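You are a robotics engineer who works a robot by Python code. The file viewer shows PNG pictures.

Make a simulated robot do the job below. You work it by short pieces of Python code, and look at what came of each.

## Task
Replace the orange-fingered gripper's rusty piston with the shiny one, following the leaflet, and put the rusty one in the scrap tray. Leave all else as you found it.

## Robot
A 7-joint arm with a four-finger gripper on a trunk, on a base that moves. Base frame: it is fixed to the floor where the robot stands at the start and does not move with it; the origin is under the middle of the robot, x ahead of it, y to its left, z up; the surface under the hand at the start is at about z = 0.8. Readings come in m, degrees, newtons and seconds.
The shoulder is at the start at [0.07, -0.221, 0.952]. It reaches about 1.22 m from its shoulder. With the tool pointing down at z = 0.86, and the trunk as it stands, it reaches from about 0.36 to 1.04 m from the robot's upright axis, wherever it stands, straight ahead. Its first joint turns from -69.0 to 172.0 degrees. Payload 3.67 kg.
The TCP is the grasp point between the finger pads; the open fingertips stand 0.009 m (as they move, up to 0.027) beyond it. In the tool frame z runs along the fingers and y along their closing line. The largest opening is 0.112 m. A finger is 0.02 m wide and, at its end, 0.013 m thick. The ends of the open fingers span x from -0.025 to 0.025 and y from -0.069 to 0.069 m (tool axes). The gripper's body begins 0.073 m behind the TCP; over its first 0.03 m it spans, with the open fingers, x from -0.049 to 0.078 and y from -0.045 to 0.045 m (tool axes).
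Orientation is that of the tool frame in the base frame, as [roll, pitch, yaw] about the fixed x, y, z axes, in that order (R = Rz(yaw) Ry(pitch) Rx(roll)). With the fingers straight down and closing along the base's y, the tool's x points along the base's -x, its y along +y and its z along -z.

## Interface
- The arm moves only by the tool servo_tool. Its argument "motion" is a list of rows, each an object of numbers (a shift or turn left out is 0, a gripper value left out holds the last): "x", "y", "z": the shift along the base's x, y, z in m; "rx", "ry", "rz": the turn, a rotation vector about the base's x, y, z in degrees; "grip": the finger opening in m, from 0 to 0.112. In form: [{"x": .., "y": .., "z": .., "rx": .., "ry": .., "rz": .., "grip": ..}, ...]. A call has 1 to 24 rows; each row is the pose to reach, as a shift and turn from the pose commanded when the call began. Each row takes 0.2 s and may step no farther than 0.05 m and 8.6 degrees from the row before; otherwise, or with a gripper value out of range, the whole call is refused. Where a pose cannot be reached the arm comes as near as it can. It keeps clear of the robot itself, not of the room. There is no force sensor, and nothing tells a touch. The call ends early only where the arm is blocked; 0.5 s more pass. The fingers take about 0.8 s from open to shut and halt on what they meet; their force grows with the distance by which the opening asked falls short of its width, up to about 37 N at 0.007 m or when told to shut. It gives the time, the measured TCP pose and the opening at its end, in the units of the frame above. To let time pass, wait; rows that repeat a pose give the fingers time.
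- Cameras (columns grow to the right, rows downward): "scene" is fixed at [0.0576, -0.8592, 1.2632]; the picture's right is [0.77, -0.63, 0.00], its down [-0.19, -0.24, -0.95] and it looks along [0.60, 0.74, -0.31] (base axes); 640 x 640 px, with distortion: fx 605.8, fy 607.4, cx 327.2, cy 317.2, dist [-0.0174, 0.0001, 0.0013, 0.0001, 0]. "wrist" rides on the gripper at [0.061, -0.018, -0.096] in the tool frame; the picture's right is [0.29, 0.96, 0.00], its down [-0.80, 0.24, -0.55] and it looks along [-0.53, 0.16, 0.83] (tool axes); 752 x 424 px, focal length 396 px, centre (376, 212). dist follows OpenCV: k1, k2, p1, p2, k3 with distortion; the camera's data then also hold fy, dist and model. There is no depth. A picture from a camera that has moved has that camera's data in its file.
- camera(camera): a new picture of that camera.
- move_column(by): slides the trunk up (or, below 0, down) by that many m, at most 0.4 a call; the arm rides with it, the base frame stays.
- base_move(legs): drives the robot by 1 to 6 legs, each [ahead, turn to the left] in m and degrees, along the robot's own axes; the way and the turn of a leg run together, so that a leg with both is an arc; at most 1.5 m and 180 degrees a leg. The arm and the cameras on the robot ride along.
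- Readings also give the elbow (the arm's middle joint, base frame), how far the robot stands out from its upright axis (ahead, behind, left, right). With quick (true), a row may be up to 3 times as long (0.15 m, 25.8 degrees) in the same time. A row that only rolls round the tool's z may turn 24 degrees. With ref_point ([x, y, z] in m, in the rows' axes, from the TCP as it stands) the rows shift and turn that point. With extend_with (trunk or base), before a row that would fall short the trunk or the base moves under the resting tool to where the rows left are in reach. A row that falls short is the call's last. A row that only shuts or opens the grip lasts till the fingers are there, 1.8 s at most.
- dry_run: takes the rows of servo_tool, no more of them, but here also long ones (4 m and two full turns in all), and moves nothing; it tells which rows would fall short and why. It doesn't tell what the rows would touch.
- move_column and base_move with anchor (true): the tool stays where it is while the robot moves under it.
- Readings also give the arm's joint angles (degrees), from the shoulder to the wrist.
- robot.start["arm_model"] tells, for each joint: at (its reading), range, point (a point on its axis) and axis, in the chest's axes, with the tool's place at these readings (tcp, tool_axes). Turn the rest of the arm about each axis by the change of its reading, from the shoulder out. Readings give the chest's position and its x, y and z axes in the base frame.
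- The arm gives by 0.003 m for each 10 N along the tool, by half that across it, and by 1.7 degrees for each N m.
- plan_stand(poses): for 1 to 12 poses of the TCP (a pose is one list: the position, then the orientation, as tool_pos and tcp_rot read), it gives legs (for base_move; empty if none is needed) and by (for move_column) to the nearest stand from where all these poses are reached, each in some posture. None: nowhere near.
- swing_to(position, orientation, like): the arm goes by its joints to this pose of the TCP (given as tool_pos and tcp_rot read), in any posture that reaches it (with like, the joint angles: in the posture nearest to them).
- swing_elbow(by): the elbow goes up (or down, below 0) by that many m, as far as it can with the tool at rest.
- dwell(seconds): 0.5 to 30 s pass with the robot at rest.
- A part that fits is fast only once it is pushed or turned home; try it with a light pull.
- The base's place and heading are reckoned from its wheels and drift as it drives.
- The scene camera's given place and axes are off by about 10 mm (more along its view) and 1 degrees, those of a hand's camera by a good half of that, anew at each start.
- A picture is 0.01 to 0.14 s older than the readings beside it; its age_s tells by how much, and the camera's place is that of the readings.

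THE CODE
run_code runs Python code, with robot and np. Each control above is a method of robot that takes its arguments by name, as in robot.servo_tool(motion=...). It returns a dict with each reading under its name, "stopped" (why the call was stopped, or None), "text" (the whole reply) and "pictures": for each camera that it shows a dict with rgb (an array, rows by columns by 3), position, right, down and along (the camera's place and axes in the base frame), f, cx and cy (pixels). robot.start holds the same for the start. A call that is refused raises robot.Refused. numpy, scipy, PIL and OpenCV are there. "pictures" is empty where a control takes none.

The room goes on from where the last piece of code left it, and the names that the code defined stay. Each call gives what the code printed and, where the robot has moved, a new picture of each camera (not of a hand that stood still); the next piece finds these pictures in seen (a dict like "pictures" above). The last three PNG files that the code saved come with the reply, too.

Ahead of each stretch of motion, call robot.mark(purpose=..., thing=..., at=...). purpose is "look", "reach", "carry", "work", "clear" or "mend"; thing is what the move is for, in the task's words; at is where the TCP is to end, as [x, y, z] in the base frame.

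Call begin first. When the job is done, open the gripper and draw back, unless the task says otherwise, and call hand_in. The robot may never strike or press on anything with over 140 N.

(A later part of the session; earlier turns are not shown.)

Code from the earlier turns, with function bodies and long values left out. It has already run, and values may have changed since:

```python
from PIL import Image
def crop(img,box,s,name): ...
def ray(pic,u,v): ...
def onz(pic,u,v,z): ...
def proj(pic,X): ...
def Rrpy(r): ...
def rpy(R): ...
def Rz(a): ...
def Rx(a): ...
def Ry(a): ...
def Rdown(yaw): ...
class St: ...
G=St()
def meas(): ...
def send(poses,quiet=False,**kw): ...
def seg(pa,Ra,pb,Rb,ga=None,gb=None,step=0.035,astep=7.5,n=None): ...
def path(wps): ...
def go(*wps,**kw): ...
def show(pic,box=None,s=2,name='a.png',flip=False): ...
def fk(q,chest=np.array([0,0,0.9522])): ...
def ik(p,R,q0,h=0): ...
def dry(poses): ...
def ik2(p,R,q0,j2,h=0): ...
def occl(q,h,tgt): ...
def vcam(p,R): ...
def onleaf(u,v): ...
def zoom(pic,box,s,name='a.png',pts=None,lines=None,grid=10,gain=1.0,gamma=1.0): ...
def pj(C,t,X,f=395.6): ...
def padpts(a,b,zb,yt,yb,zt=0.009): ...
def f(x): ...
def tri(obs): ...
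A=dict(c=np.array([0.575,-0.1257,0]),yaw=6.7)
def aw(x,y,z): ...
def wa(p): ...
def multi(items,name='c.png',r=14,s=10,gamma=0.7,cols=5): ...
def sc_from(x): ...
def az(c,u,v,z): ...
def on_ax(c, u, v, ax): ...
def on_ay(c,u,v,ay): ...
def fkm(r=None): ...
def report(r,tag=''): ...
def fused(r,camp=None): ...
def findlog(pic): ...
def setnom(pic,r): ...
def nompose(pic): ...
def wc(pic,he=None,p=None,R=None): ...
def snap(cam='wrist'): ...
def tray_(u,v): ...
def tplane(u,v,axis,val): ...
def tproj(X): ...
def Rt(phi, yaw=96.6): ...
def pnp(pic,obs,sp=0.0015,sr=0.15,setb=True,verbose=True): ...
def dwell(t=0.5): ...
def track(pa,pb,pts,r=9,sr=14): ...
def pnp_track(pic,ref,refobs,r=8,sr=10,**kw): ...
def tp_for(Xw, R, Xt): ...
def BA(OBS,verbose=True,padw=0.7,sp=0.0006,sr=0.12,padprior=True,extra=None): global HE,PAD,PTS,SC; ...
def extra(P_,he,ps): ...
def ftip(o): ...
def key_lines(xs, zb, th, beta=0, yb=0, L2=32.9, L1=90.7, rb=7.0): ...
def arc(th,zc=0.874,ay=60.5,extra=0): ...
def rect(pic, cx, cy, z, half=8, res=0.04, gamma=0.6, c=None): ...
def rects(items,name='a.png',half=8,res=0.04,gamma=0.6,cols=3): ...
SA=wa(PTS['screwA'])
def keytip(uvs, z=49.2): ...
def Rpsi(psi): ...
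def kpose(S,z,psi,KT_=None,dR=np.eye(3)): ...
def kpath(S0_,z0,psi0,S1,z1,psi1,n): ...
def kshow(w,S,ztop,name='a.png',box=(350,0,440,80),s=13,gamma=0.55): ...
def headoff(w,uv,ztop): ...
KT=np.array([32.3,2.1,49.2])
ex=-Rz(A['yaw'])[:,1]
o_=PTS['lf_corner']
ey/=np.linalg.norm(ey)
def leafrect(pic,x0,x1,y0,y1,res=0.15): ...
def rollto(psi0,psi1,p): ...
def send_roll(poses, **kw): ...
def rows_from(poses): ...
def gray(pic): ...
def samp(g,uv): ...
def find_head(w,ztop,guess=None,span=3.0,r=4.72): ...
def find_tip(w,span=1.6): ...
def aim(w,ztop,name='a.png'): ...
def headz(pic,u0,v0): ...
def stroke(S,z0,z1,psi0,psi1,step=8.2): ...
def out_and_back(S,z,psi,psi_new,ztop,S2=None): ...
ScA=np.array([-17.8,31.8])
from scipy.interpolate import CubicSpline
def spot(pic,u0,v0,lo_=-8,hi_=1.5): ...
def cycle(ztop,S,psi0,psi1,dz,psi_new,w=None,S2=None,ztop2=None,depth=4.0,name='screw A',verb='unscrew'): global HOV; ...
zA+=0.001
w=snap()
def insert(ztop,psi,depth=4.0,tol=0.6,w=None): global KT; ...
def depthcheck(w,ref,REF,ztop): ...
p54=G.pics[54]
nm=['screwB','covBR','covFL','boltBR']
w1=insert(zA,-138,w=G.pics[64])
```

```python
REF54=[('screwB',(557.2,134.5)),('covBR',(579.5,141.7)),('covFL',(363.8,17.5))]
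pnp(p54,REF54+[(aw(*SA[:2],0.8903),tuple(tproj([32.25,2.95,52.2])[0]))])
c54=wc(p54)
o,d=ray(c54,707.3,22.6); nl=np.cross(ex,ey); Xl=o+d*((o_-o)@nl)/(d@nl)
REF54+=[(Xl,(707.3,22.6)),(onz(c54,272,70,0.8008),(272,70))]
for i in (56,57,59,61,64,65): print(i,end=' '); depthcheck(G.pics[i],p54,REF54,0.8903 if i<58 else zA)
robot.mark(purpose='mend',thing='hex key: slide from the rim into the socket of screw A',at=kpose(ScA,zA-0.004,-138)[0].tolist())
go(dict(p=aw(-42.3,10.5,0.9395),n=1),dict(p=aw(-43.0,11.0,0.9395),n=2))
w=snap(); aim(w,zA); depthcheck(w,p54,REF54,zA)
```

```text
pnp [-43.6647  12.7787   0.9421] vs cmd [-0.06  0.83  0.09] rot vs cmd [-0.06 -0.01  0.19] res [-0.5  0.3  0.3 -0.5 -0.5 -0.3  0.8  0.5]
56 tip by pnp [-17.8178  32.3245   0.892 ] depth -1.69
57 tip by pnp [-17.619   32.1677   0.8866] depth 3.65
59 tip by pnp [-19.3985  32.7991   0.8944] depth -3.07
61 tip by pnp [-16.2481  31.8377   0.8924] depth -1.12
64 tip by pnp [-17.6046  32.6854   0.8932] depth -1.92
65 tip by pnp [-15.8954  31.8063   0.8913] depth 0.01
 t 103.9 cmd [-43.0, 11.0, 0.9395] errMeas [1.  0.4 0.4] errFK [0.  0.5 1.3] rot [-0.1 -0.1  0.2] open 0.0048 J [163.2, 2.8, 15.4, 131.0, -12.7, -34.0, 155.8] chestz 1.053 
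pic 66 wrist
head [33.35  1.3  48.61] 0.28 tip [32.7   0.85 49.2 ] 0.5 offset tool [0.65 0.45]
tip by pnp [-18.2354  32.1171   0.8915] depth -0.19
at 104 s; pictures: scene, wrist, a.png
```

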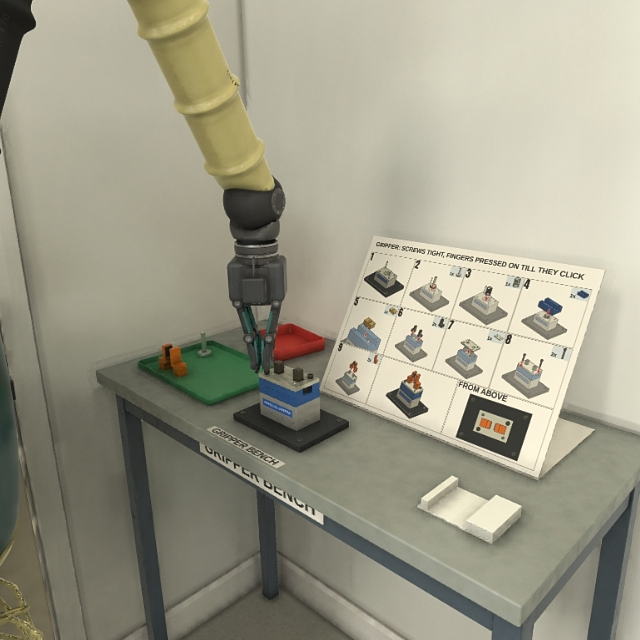

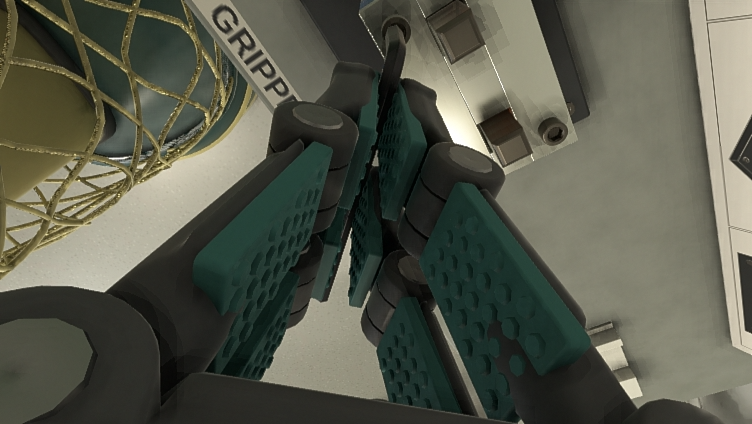

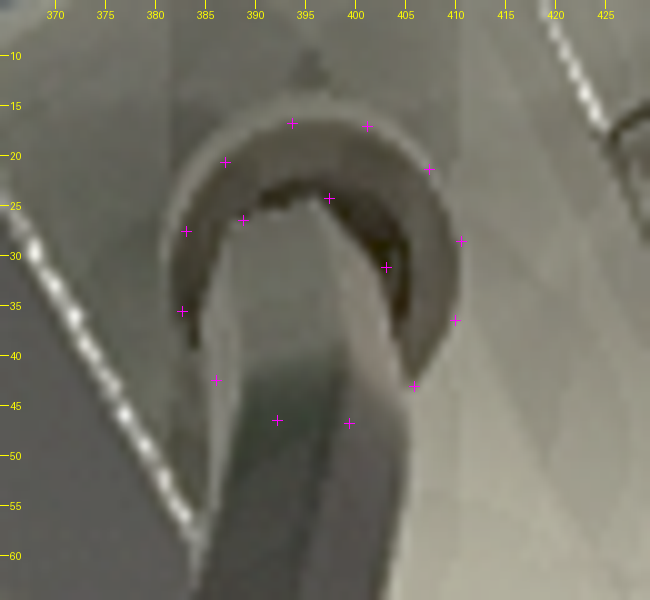

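```python
go(dict(p=aw(-42.4,10.7,0.9390),n=1),dict(p=aw(-42.5,10.7,0.9366),n=3))
w=snap(); aim(w,zA); depthcheck(w,p54,REF54,zA)
```

```text
t 105.1 cmd [-42.5, 10.7, 0.9366] errMeas [ 1.4 -0.1  0.9] errFK [0.2 0.6 0.7] rot [-0.  -0.1  0.3] open 0.0048 J [162.8, 2.7, 15.3, 131.0, -12.7, -33.6, 155.6] chestz 1.053 
pic 67 wrist
head [32.6   0.55 45.7 ] 0.27 tip [32.22  0.77 49.2 ] 0.5 offset tool [ 0.38 -0.22]
tip by pnp [-17.4407  31.6181   0.8885] depth 2.85
at 105 s; pictures: scene, wrist, a.png
```

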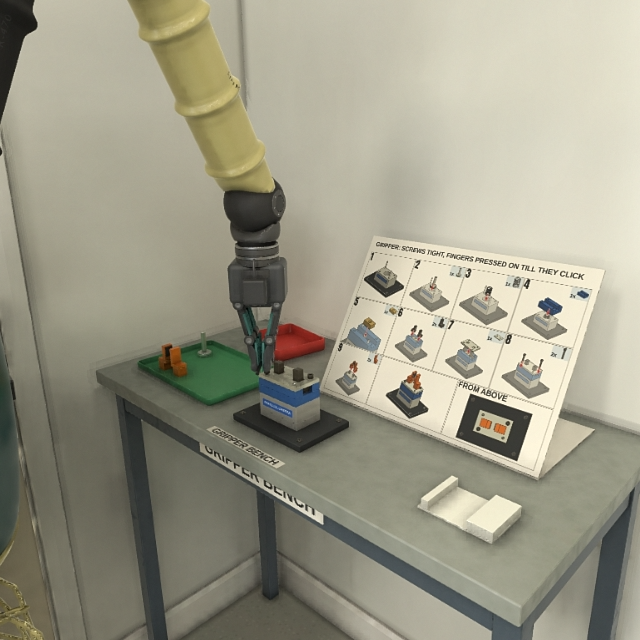

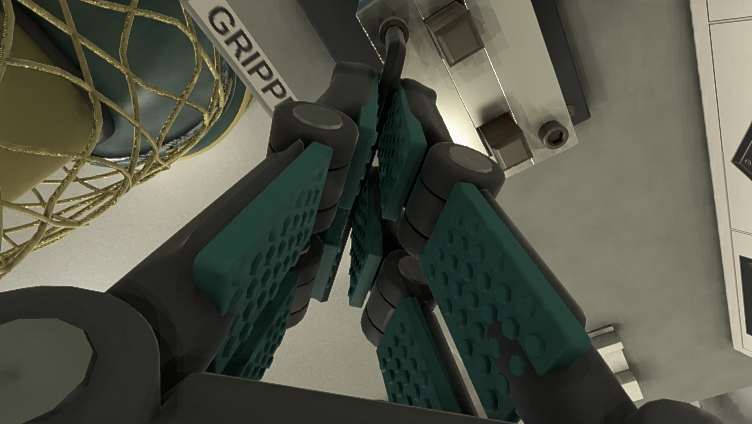

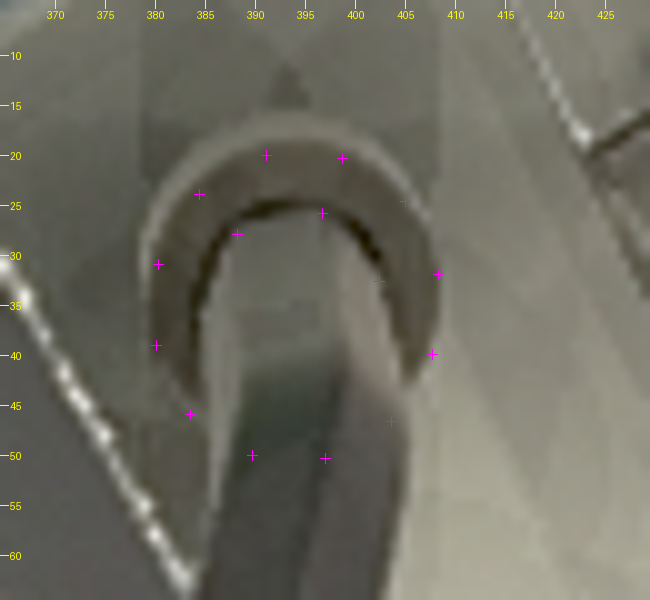

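```python
KT=np.array([32.6,0.5,49.2])
def out_and_back(S,z,psi,psi_new,ztop,S2=None,hover=0.0018):
    S2=S if S2 is None else S2
    zu=max(0.908,z+0.012)
    p_up=kpose(S,zu,psi)[0]
    poses=kpath(S,z,psi,S,z+0.007,psi,2)+kpath(S,z+0.007,psi,S,zu,psi,1)+rollto(psi,psi_new,p_up)
    poses+=seg(p_up,Rpsi(psi_new),*kpose(S2,zu-0.001,psi_new),step=0.02)
    zs=ztop+hover+(zu-0.001-ztop-hover)*np.array([0.7,0.45,0.25,0.1,0])
    poses+=[(*kpose(S2,z_,psi_new),None) for z_ in zs]
    send(poses); return snap()
HOV=wa(G.p+G.R@KT/1000)[:2]; print(HOV)
def turn_and_back(ztop,S,psi0,psi1,dz,psi_new,S2,ztop2=None,depth=4.2,name='screw A',verb='unscrew'):
    robot.mark(purpose='work',thing=f'{name}: {verb} with the hex key',at=kpose(S,ztop+dz-depth/1000,psi1)[0].tolist())
    w2=stroke(S,ztop-depth/1000,ztop+dz-depth/1000,psi0,psi1); kshow(w2,S,ztop+dz,'b.png',box=(365,5,430,65),s=10)
    zt2=ztop+dz if ztop2 is None else ztop2
    robot.mark(purpose='reach',thing='screw with the hex key',at=kpose(S2,zt2-depth/1000,psi_new)[0].tolist())
    w3=out_and_back(S,ztop+dz-depth/1000,psi1,psi_new,zt2,S2); s=snap('scene'); aim(w3,zt2)
    zoom(s,(250,355,325,395),14,'c.png',gamma=0.7); print('A',spot(s,266.3,370,-8,6),'B',spot(s,310,374,-8,6))
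    return w3
w=turn_and_back(zA,ScA,-138,224,0.001,-138,HOV); zA+=0.001; depthcheck(w,p54,REF54,zA)
```

```text
[-17.9389  32.1421]
 t 114.8 cmd [-41.5978, 9.5138, 0.9373] errMeas [ 1.3  0.8 -0.3] errFK [0.8 1.3 2.5] rot [-0.2 -0.1 -0.1] open 0.0048 J [122.7, 46.5, 68.2, 130.7, -71.3, -78.4, -152.5] chestz 1.0503 
pic 68 wrist
 t 120.6 cmd [-42.5, 10.7, 0.9433] errMeas [0.3 0.  0.4] errFK [-0.1  0.8  1.1] rot [0.  0.2 0.2] open 0.0048 J [163.1, 4.1, 16.1, 130.7, -14.6, -35.1, 157.6] chestz 1.0532 
pic 69 wrist
pic 70 scene
head [32.75  0.6  51.37] 0.27 tip [32.68 -0.18 49.2 ] 0.5 offset tool [0.07 0.78]
A (np.float64(373.08), [60, 59, 57, 54, 52, 69, 38, 50, 57, 45, 40, 29, 45, 87, 97]) B (np.float64(374.06), [106, 109, 109, 110, 108, 109, 110, 89, 26, 63, 56, 41, 32, 97, 102])
tip by pnp [-17.493   32.3107   0.8956] depth -3.26
at 121 s; pictures: scene, wrist, b.png, a.png, c.png
```

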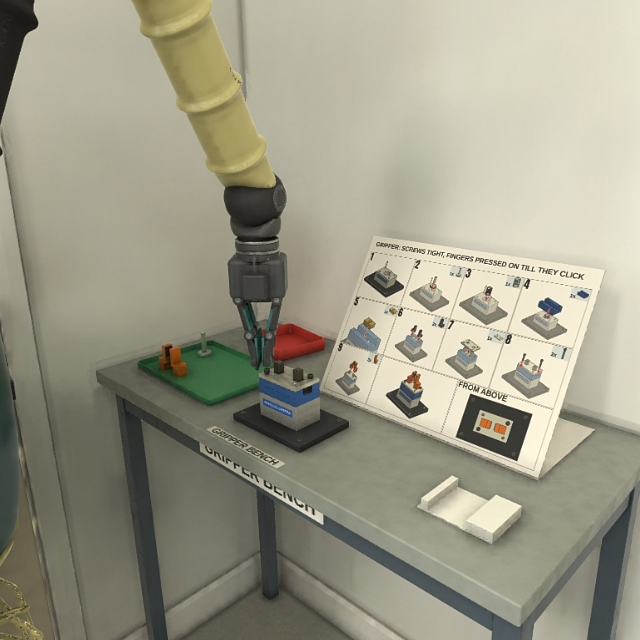

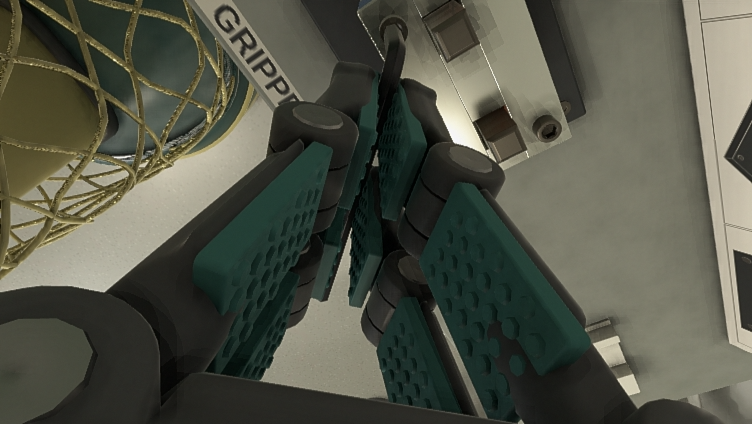

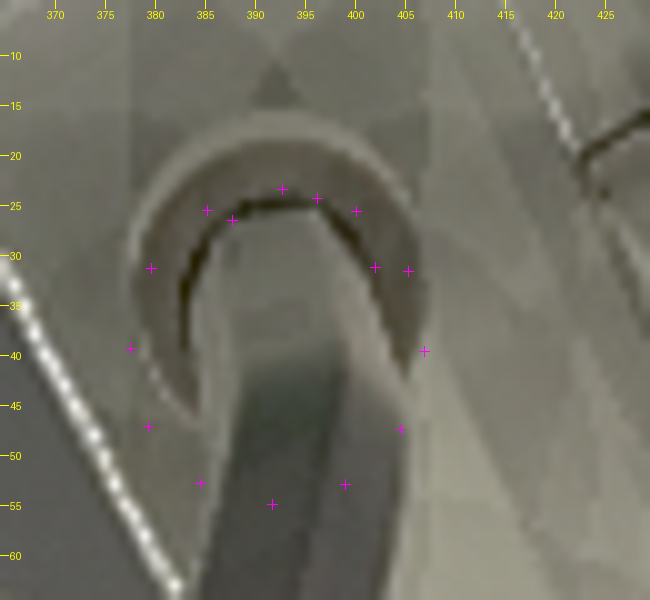

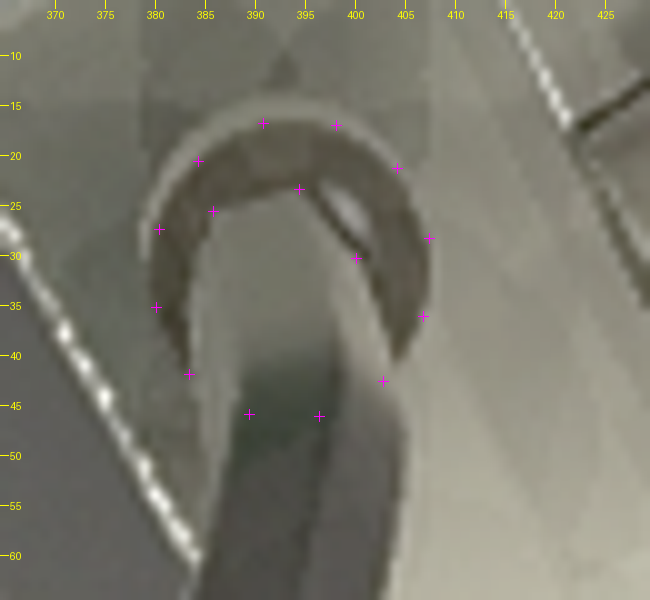

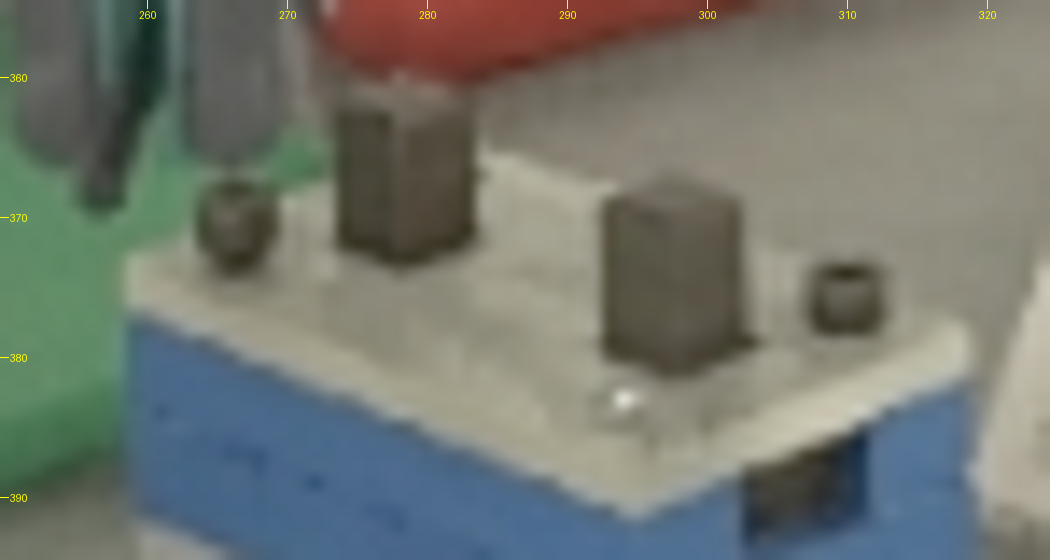

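```python
def seat(ztop,ref,REF,w,depth=4.0,bias=0.4):
    global KT
    dw,h,t=aim(w,ztop); dw=dw-w['cR']@np.array([0,bias/1000,0])
    print('corr A',np.round(Rz(-A['yaw'])@dw*1000,2))
    KT=np.array([t[0],t[1]+0.2,KT[2]])
    zt=lambda h_:ztop+(h_+KT[2])/1000
    if np.linalg.norm(dw)>0.0007:
        p=G.p+dw*0.8; p[2]=zt(0.2); go(dict(p=p,n=2)); w=snap(); dw,h,t=aim(w,ztop); dw=dw-w['cR']@np.array([0,bias/1000,0]); print('corr A',np.round(Rz(-A['yaw'])@dw*1000,2))
    p=G.p+0.5*dw; p[2]=zt(-depth); go(dict(p=p,n=4)); w=snap()
    d=depthcheck(w,ref,REF,ztop); kshow(w,SA,ztop,'d.png',box=(365,5,430,65),s=10)
    return d,w
d,w=seat(zA,p54,REF54,G.pics[69])
if d>2.2:
    HOV=wa(G.p+G.R@KT/1000)[:2]
    w=turn_and_back(zA,ScA,-138,224,0.001,-138,HOV); zA+=0.001; depthcheck(w,p54,REF54,zA)
```

```text
head [32.75  0.6  51.37] 0.27 tip [32.68 -0.18 49.2 ] 0.5 offset tool [0.07 0.78]
corr A [ 0.31 -0.24  0.  ]
 t 121.9 cmd [-42.3469, 10.5822, 0.9375] errMeas [ 1.7  0.1 -0.2] errFK [0.5 0.9 0.3] rot [-0.  -0.2  0.1] open 0.0048 J [163.1, 1.8, 14.8, 131.0, -10.9, -33.3, 154.1] chestz 1.0537 
pic 71 wrist
tip by pnp [-17.6727  32.3282   0.8893] depth 3.02
 t 131.6 cmd [-41.3219, 9.113, 0.9383] errMeas [1.  0.7 0.6] errFK [-0.1  1.3 -0.3] rot [-0.3 -0.2 -0. ] open 0.0048 J [122.1, 46.7, 68.7, 130.9, -71.8, -78.7, -152.3] chestz 1.0534 
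pic 72 wrist
 t 137.0 cmd [-42.3469, 10.5822, 0.9443] errMeas [ 1.2 -0.2  0.4] errFK [1.  1.1 0.2] rot [0.1 0.1 0. ] open 0.0048 J [163.2, 3.6, 15.8, 130.6, -13.6, -34.9, 156.8] chestz 1.0531 
pic 73 wrist
pic 74 scene
head [32.03  0.22 51.16] 0.27 tip [32.92 -0.14 49.2 ] 0.46 offset tool [-0.89  0.36]
A (np.float64(367.76), [61, 59, 56, 54, 50, 38, 28, 68, 46, 45, 40, 26, 47, 93, 100]) B (np.float64(374.06), [106, 109, 110, 112, 110, 109, 111, 89, 26, 62, 56, 41, 34, 97, 103])
tip by pnp [-17.0792  33.0059   0.8958] depth -2.53
at 137 s; pictures: scene, wrist, b.png, a.png, c.png
```

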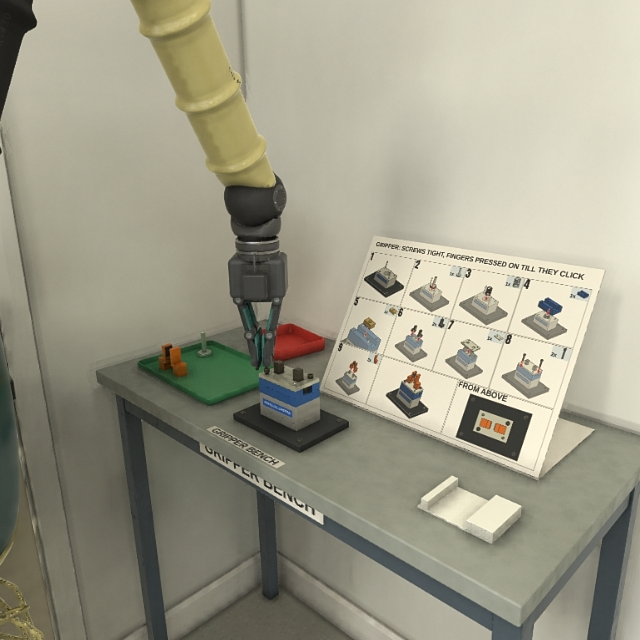

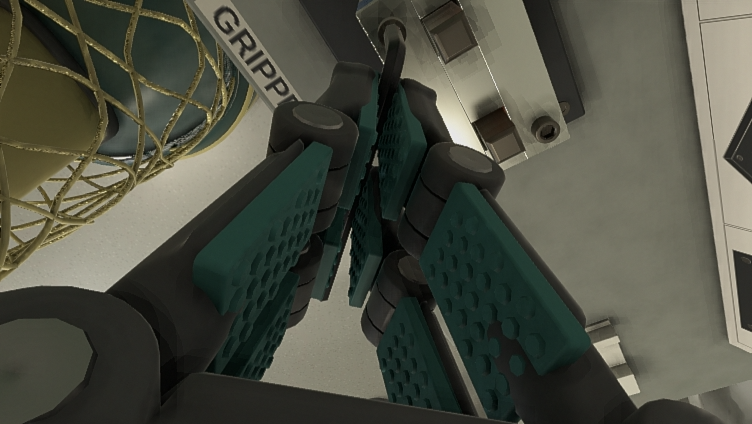

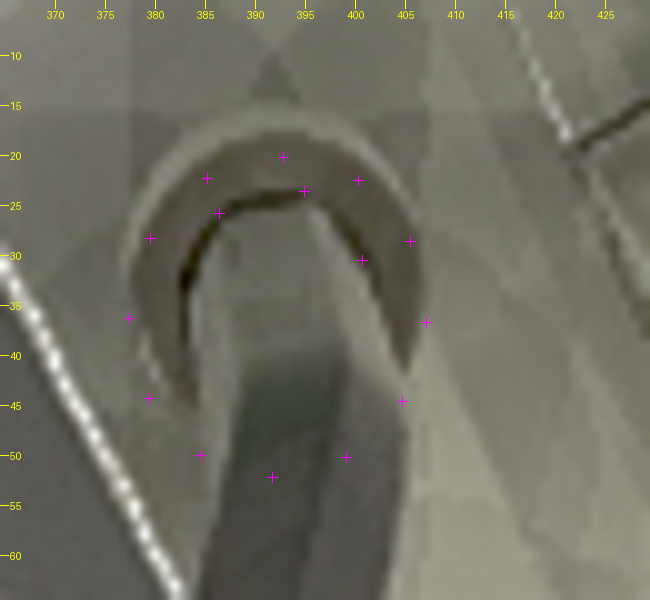

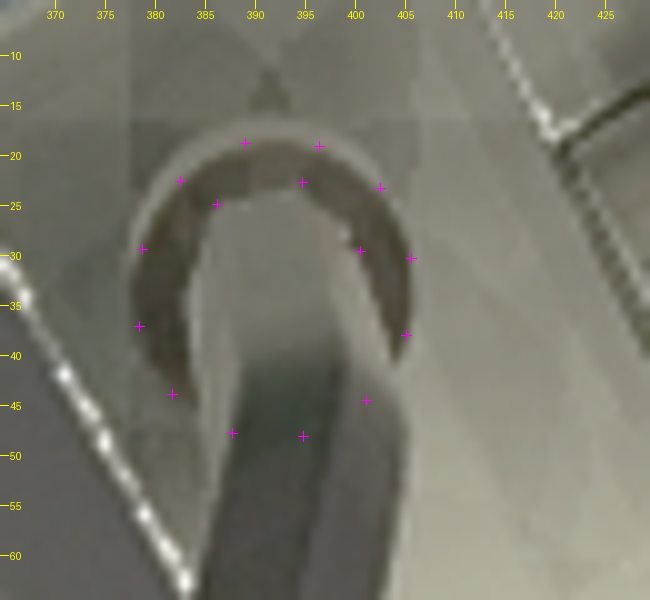

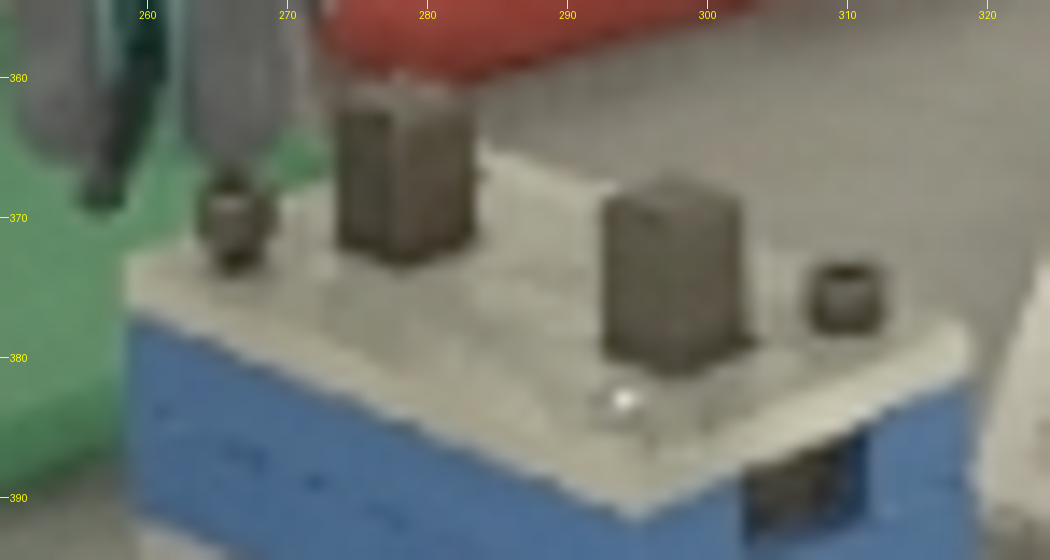

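```python
d,w=seat(zA,p54,REF54,G.pics[73])
if d>2.2:
    HOV=wa(G.p+G.R@KT/1000)[:2]; print(HOV)
    w=turn_and_back(zA,ScA,-138,224,0.001,-138,HOV); zA+=0.001; depthcheck(w,p54,REF54,zA)
```

```text
head [32.03  0.22 51.16] 0.27 tip [32.92 -0.14 49.2 ] 0.46 offset tool [-0.89  0.36]
corr A [-0.69 -0.57  0.  ]
 t 137.9 cmd [-42.8974, 10.1296, 0.9427] errMeas [1.4 0.4 0.5] errFK [1.  1.8 0.3] rot [0.  0.1 0.1] open 0.0048 J [163.1, 3.5, 15.8, 130.7, -13.6, -34.7, 156.8] chestz 1.0531 
pic 75 wrist
head [32.47  1.16 49.82] 0.28 tip [32.76 -0.38 49.2 ] 0.47 offset tool [-0.29  1.54]
corr A [ 0.55 -1.04  0.  ]
 t 139.0 cmd [-42.6237, 9.609, 0.9385] errMeas [ 1.8 -0.6 -0.4] errFK [ 0.3  1.8 -0.1] rot [-0.  -0.1  0. ] open 0.0048 J [162.8, 3.2, 15.6, 131.0, -13.6, -33.8, 156.8] chestz 1.0532 
pic 76 wrist
tip by pnp [-17.449   32.1088   0.8899] depth 3.35
[-18.1193  31.5922]
 t 148.7 cmd [-41.5223, 8.975, 0.9393] errMeas [ 0.8  0.7 -0.9] errFK [0.2 0.6 0. ] rot [ 0.2 -0.  -0.1] open 0.0048 J [121.4, 47.2, 69.6, 130.8, -71.7, -79.1, -152.4] chestz 1.0514 
pic 77 wrist
 t 154.1 cmd [-42.6237, 9.609, 0.9453] errMeas [-0.3  1.7  0.8] errFK [-1.1  1.2  1.2] rot [-0.2 -0.1  0.1] open 0.0048 J [163.6, 3.7, 15.9, 130.9, -14.2, -35.0, 157.3] chestz 1.0517 
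pic 78 wrist
pic 79 scene
head [34.72  1.01 51.98] 0.29 tip [32.92 -0.14 49.2 ] 0.5 offset tool [1.8  1.15]
A (np.float64(372.98), [60, 58, 55, 47, 56, 42, 39, 58, 44, 43, 35, 16, 48, 96, 102]) B (np.float64(374.06), [107, 109, 110, 110, 107, 108, 110, 90, 26, 62, 56, 41, 32, 97, 102])
tip by pnp [-19.0064  32.1734   0.8977] depth -3.39
at 154 s; pictures: scene, wrist, b.png, a.png, c.png
```

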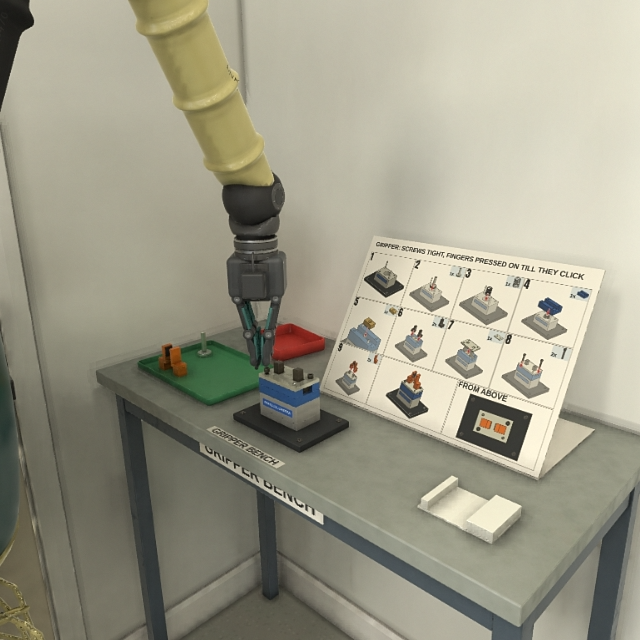

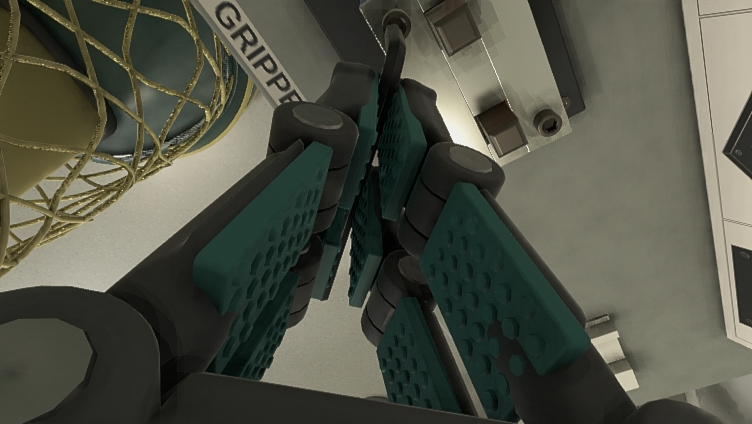

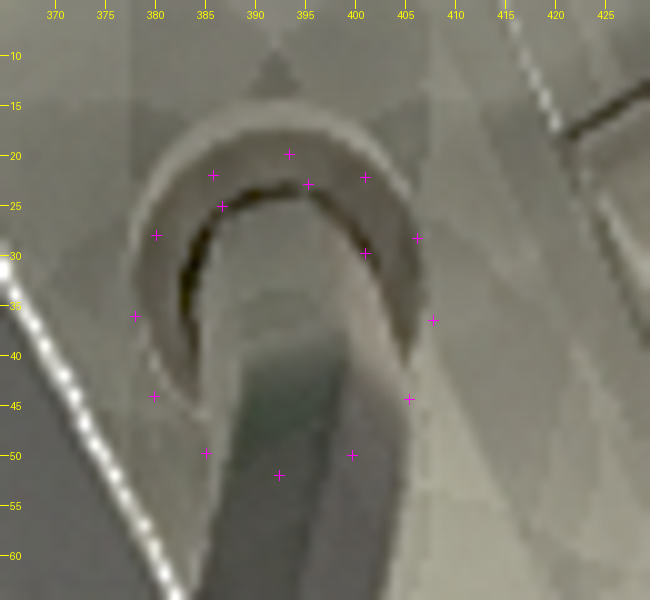

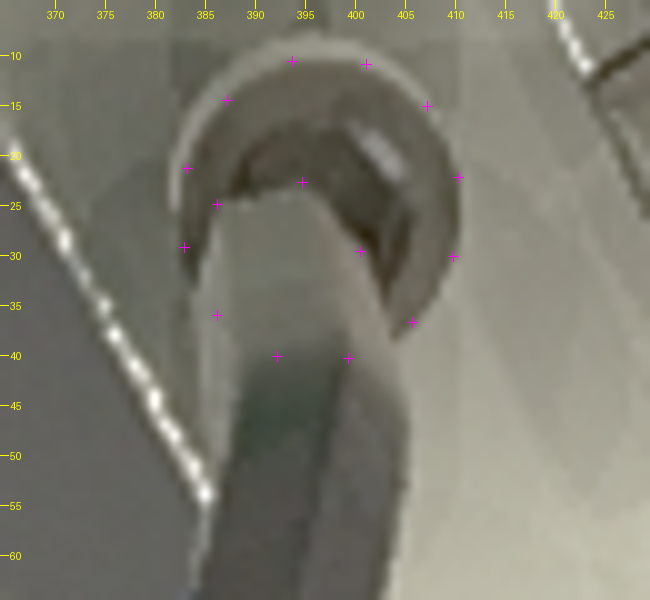

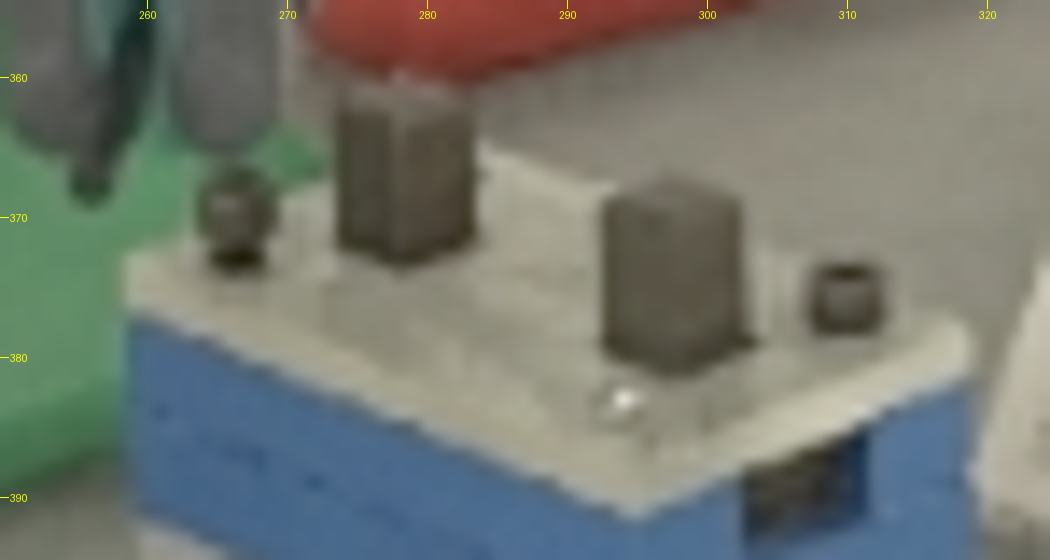

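```python
for i,z in ((54,0.8903),(59,0.8913),(69,0.8923),(73,0.8933),(78,0.8935)):
    q=G.pics[i]; h,_=find_head(q,z); uv=tproj(h)[0]
    t=track(p54,q,[((363.8,17.5),tuple(proj(wc(q),PTS['covFL'])[0]))],r=7,sr=6)[0]
    print(i,np.round(az(wc(q),*uv,z)-az(wc(q),t[0],t[1],0.8842),2),t[2])
ims=[np.asarray(G.pics[i]['rgb'])[360:378,259:274] for i in (21,55,60,70,74,79)]
Image.fromarray(np.concatenate(ims,1).astype(np.uint8)).resize((15*6*15,18*15),Image.BICUBIC).point(lambda x:min(255,x*1.7)).save('a.png')
```

```text
54 [  8.35 -10.25   0.01] 0.9424838423728943
59 [  8.6  -10.56   0.01] 0.864736795425415
69 [  8.57 -10.58   0.01] 0.9343931674957275
73 [  8.47 -10.44   0.01] 0.8954029083251953
78 [  8.93 -10.28   0.01] 0.925512433052063
at 154 s; pictures: a.png
```

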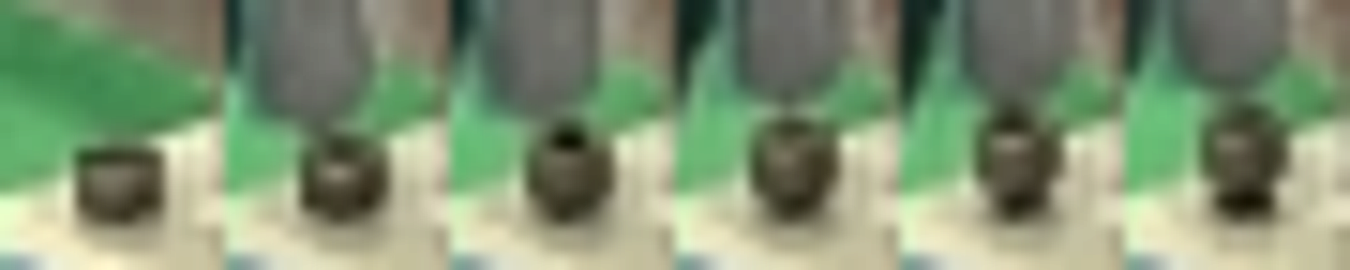

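```python
for i in (21,55,60,70,74,79):
    g=np.asarray(G.pics[i]['rgb']).astype(float)[...,0]
    print(i,'c264',g[365:377,264].astype(int).tolist(),'c268',g[365:377,268].astype(int).tolist(),'c269',g[365:377,269].astype(int).tolist())
```

```text
21 c264 [38, 38, 45, 52, 62, 30, 51, 52, 52, 82, 110, 137] c268 [43, 42, 43, 46, 66, 40, 55, 43, 31, 61, 93, 105] c269 [45, 43, 44, 48, 103, 58, 58, 53, 48, 75, 99, 110]
55 c264 [62, 60, 54, 53, 61, 44, 39, 41, 40, 87, 106, 126] c268 [56, 57, 63, 67, 51, 53, 41, 34, 28, 64, 88, 100] c269 [69, 57, 55, 58, 75, 62, 50, 46, 64, 90, 95, 107]
60 c264 [61, 55, 54, 68, 62, 48, 44, 46, 76, 90, 107, 126] c268 [47, 55, 68, 61, 54, 44, 41, 38, 37, 62, 86, 98] c269 [63, 59, 60, 64, 71, 57, 51, 50, 77, 86, 94, 107]
70 c264 [48, 54, 78, 62, 50, 40, 38, 52, 89, 91, 104, 126] c268 [46, 56, 77, 51, 53, 38, 36, 34, 44, 66, 88, 105] c269 [50, 60, 62, 50, 58, 52, 49, 71, 92, 88, 95, 111]
74 c264 [44, 52, 65, 49, 43, 42, 45, 82, 104, 95, 114, 129] c268 [50, 57, 62, 58, 40, 39, 38, 45, 45, 69, 95, 104] c269 [48, 61, 66, 52, 58, 54, 65, 102, 97, 88, 101, 111]
79 c264 [42, 62, 65, 49, 43, 42, 56, 96, 93, 98, 117, 126] c268 [55, 64, 44, 46, 37, 35, 35, 47, 32, 59, 99, 109] c269 [60, 59, 64, 47, 53, 50, 67, 110, 103, 92, 114, 119]
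at 154 s; pictures: none, as the robot has not moved
```

```python
zA=0.8935; zB=0.8895
KT=np.array([32.9,0.05,49.2])
ScB=np.array([17.5,-32.3])
robot.mark(purpose='reach',thing='screw B with the hex key',at=kpose(ScB,zB-0.004,-120)[0].tolist())
S_=wa(G.p+G.R@KT/1000)
poses=kpath(S_,S_[2],-138,S_,0.909,-138,2)+kpath(S_,0.909,-138,ScB,0.908,-120,5)+[(*kpose(ScB,z_,-120),None) for z_ in zB+0.0018+0.0167*np.array([0.7,0.45,0.25,0.1,0])]
send(poses); w=snap(); s=snap('scene'); aim(w,zB); show(w,None,2,'b.png'); zoom(s,(250,345,335,395),12,'c.png',gamma=0.7); print(G.last['text'])
```

```text
t 156.7 cmd [1.0067, -60.7672, 0.9405] errMeas [-0.2  0.5  0.7] errFK [-0.   0.8  1.1] rot [-0.1 -0.1 -0.1] open 0.0048 J [159.4, 11.4, 11.6, 125.5, -24.0, -38.4, 139.8] chestz 1.0513 
pic 80 wrist
pic 81 scene
head [32.95 -0.45 51.46] 0.25 tip [33.14  0.65 49.2 ] 0.41 offset tool [-0.19 -1.1 ]
t: 156.7
tool_pos: [0.581, -0.1867, 0.9412]
tcp_rot: [180.0, -0.1, 66.6]
opening: 0.0048
joint angles: [159.4, 11.4, 11.6, 125.5, -24.0, -38.4, 139.8]
elbow: [0.283, -0.3191, 1.5177]
joints allow a turn about the tool's z of: [70.0, -350.0]
trunk travel left (down, up): [-0.5, 0.34]
robot x, y, heading: [-0.0003, 0.0007, 0.1]
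stands out: [0.65, 0.28, 0.3, 0.392]
chest position: [0.0006, 0.0013, 1.0513]
chest axes: [[1.0, 0.0, -0.0001], [0.0, 1.0, 0.0004], [0.0001, -0.0004, 1.0]]
at 157 s; pictures: scene, wrist, a.png, b.png, c.png
```

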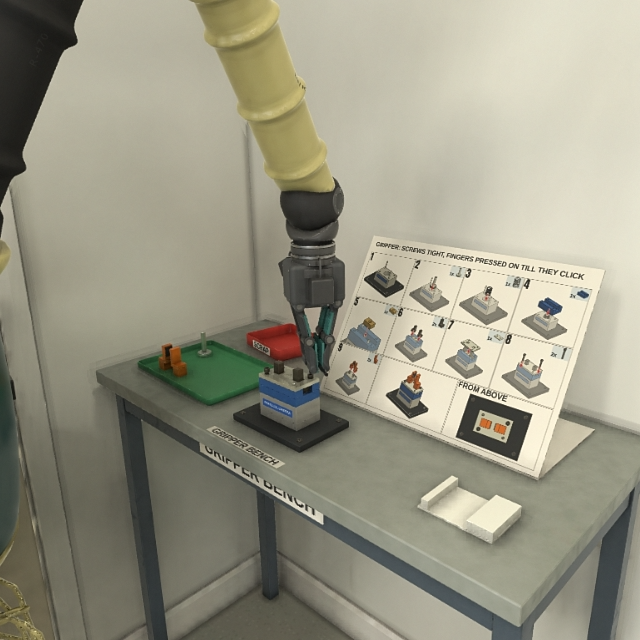

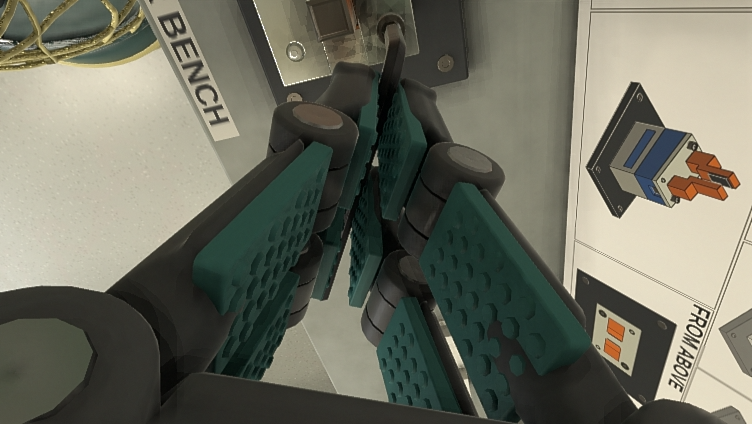

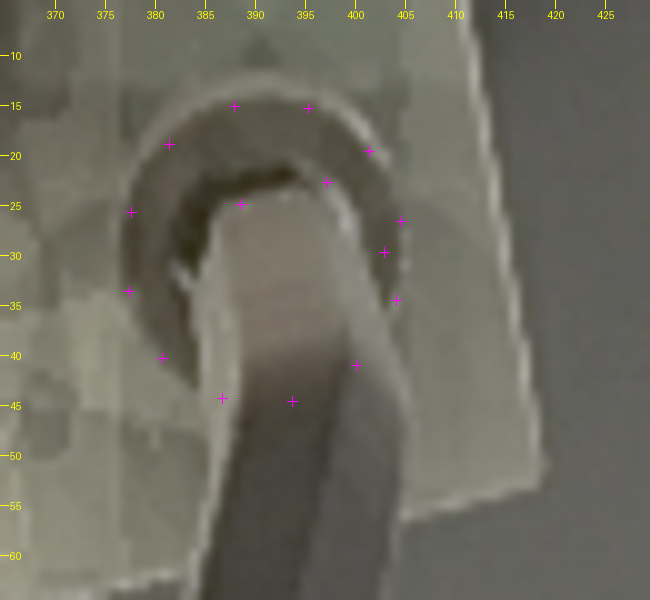

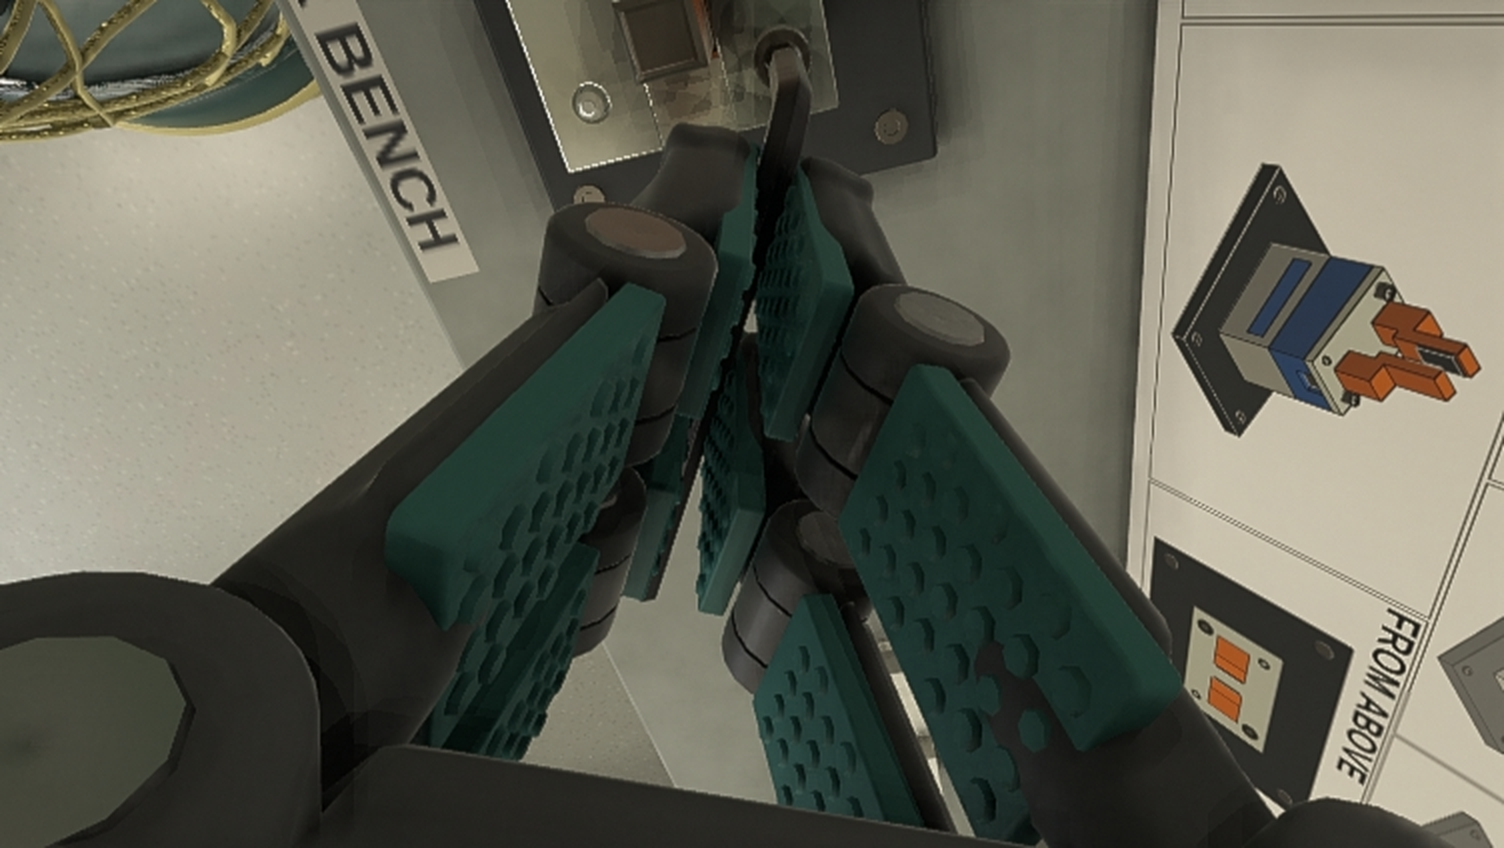

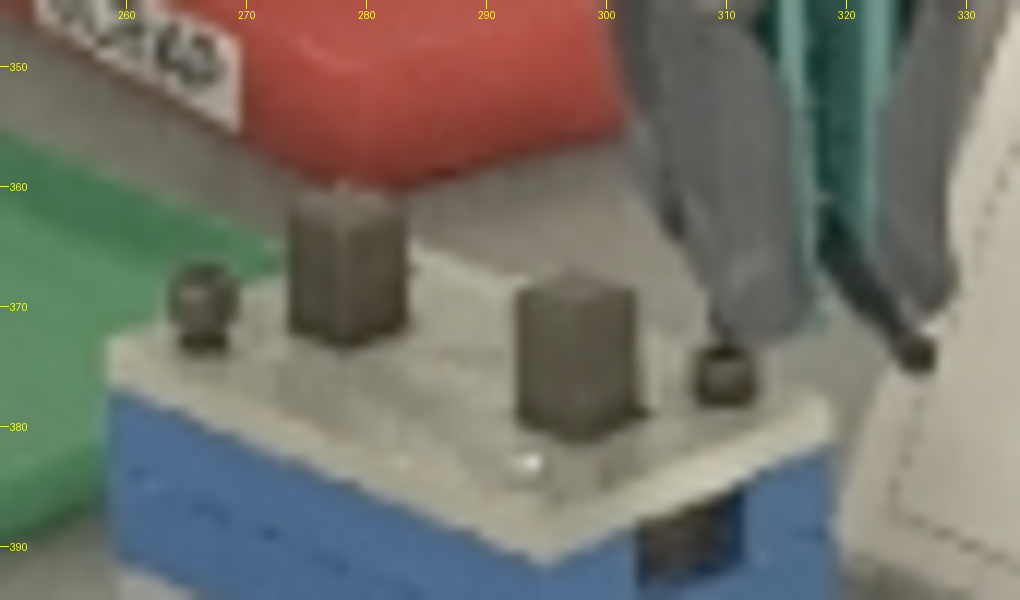

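```python
p80=G.pics[80]; c80=wc(p80)
def on_leaf(c,u,v):
    o,d=ray(c,u,v); return o+d*((o_-o)@nl)/(d@nl)
REF80=[('dowelR',(295.5,52)),('covFR',(284,85.5)),('covBR',(419.2,52.3)),('boltBR',(445.3,63.5)),('lf_screw',(602.3,313.3)),('lf_corner',(577.3,268.3))]
pnp(p80,REF80); c80=wc(p80)
REF80+=[(on_leaf(c80,591,10),(591,10)),(onz(c80,225,125,0.8008),(225,125))]
_ft=find_tip
def find_tip(w,span=1.6):
    t,s=_ft(w,span); t2,s2=_ft(w,0.3) if True else (t,s)
    exp=np.array([KT[0],KT[1]-0.2,KT[2]])
    if np.linalg.norm(t-exp)>0.5 and s<0.47: print('tip finder doubtful',t,s); return exp,0
    return t,s
d,w=seat(zB,p80,REF80,p80)
if d>2.2:
    w=turn_and_back(zB,ScB,-120,224,0.00095,-138,ScB+np.array([-0.2,0.1]),name='screw B'); zB+=0.00095; show(w,None,2,'b.png')
```

```text
pnp [  1.4748 -61.2427   0.9417] vs cmd [ 0.47 -0.48  1.24] rot vs cmd [ 0.24 -0.04 -0.06] res [-0.7 -0.5  0.5  1.   0.2  0.3  0.1 -0.9 -0.1  0.4 -0.3 -0.4]
tip finder doubtful [33.14  0.65 49.2 ] 0.41339645345288684
head [32.95 -0.45 51.46] 0.25 tip [32.9  -0.15 49.2 ] 0 offset tool [ 0.05 -0.3 ]
corr A [-0.58  0.39  0.  ]
 t 157.5 cmd [0.5417, -60.4526, 0.9389] errMeas [ 0.   1.  -0.6] errFK [0.3 1.  1.3] rot [ 0.  -0.2 -0. ] open 0.0048 J [159.3, 11.4, 11.6, 125.6, -24.0, -38.1, 139.8] chestz 1.0513 
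pic 82 wrist
head [33.   -0.1  49.58] 0.27 tip [32.74 -0.15 49.2 ] 0.5 offset tool [0.26 0.05]
corr A [-0.17  0.4   0.  ]
 t 158.6 cmd [0.4552, -60.2525, 0.9347] errMeas [ 0.4 -0.   0.1] errFK [ 0.7 -0.   1. ] rot [ 0.1 -0.2 -0.1] open 0.0048 J [158.9, 11.3, 11.4, 125.7, -24.1, -37.5, 139.8] chestz 1.0513 
pic 83 wrist
tip by pnp [ 17.6077 -32.4402   0.8865] depth 2.97
 t 167.7 cmd [-6.201, -55.1183, 0.9354] errMeas [0.2 0.4 1. ] errFK [-0.7  1.3  1.2] rot [-0.  -0.1  0.3] open 0.0048 J [124.8, 51.6, 63.2, 126.7, -72.2, -79.1, -162.5] chestz 1.0509 
pic 84 wrist
 t 173.2 cmd [-7.1829, -54.1772, 0.9414] errMeas [1.4 0.5 0.3] errFK [0.2 1.3 0.2] rot [0.  0.1 0.2] open 0.0048 J [160.2, 9.7, 11.2, 126.5, -21.2, -37.5, 155.8] chestz 1.0522 
pic 85 wrist
pic 86 scene
head [33.15  0.15 51.14] 0.28 tip [32.94 -0.43 49.2 ] 0.44 offset tool [0.21 0.58]
A (np.float64(372.96), [67, 62, 58, 58, 63, 42, 44, 66, 49, 48, 39, 21, 50, 93, 104]) B (np.float64(373.72), [67, 66, 62, 52, 53, 59, 66, 40, 30, 64, 40, 30, 43, 91, 107])
at 173 s; pictures: scene, wrist, a.png, c.png, b.png
```

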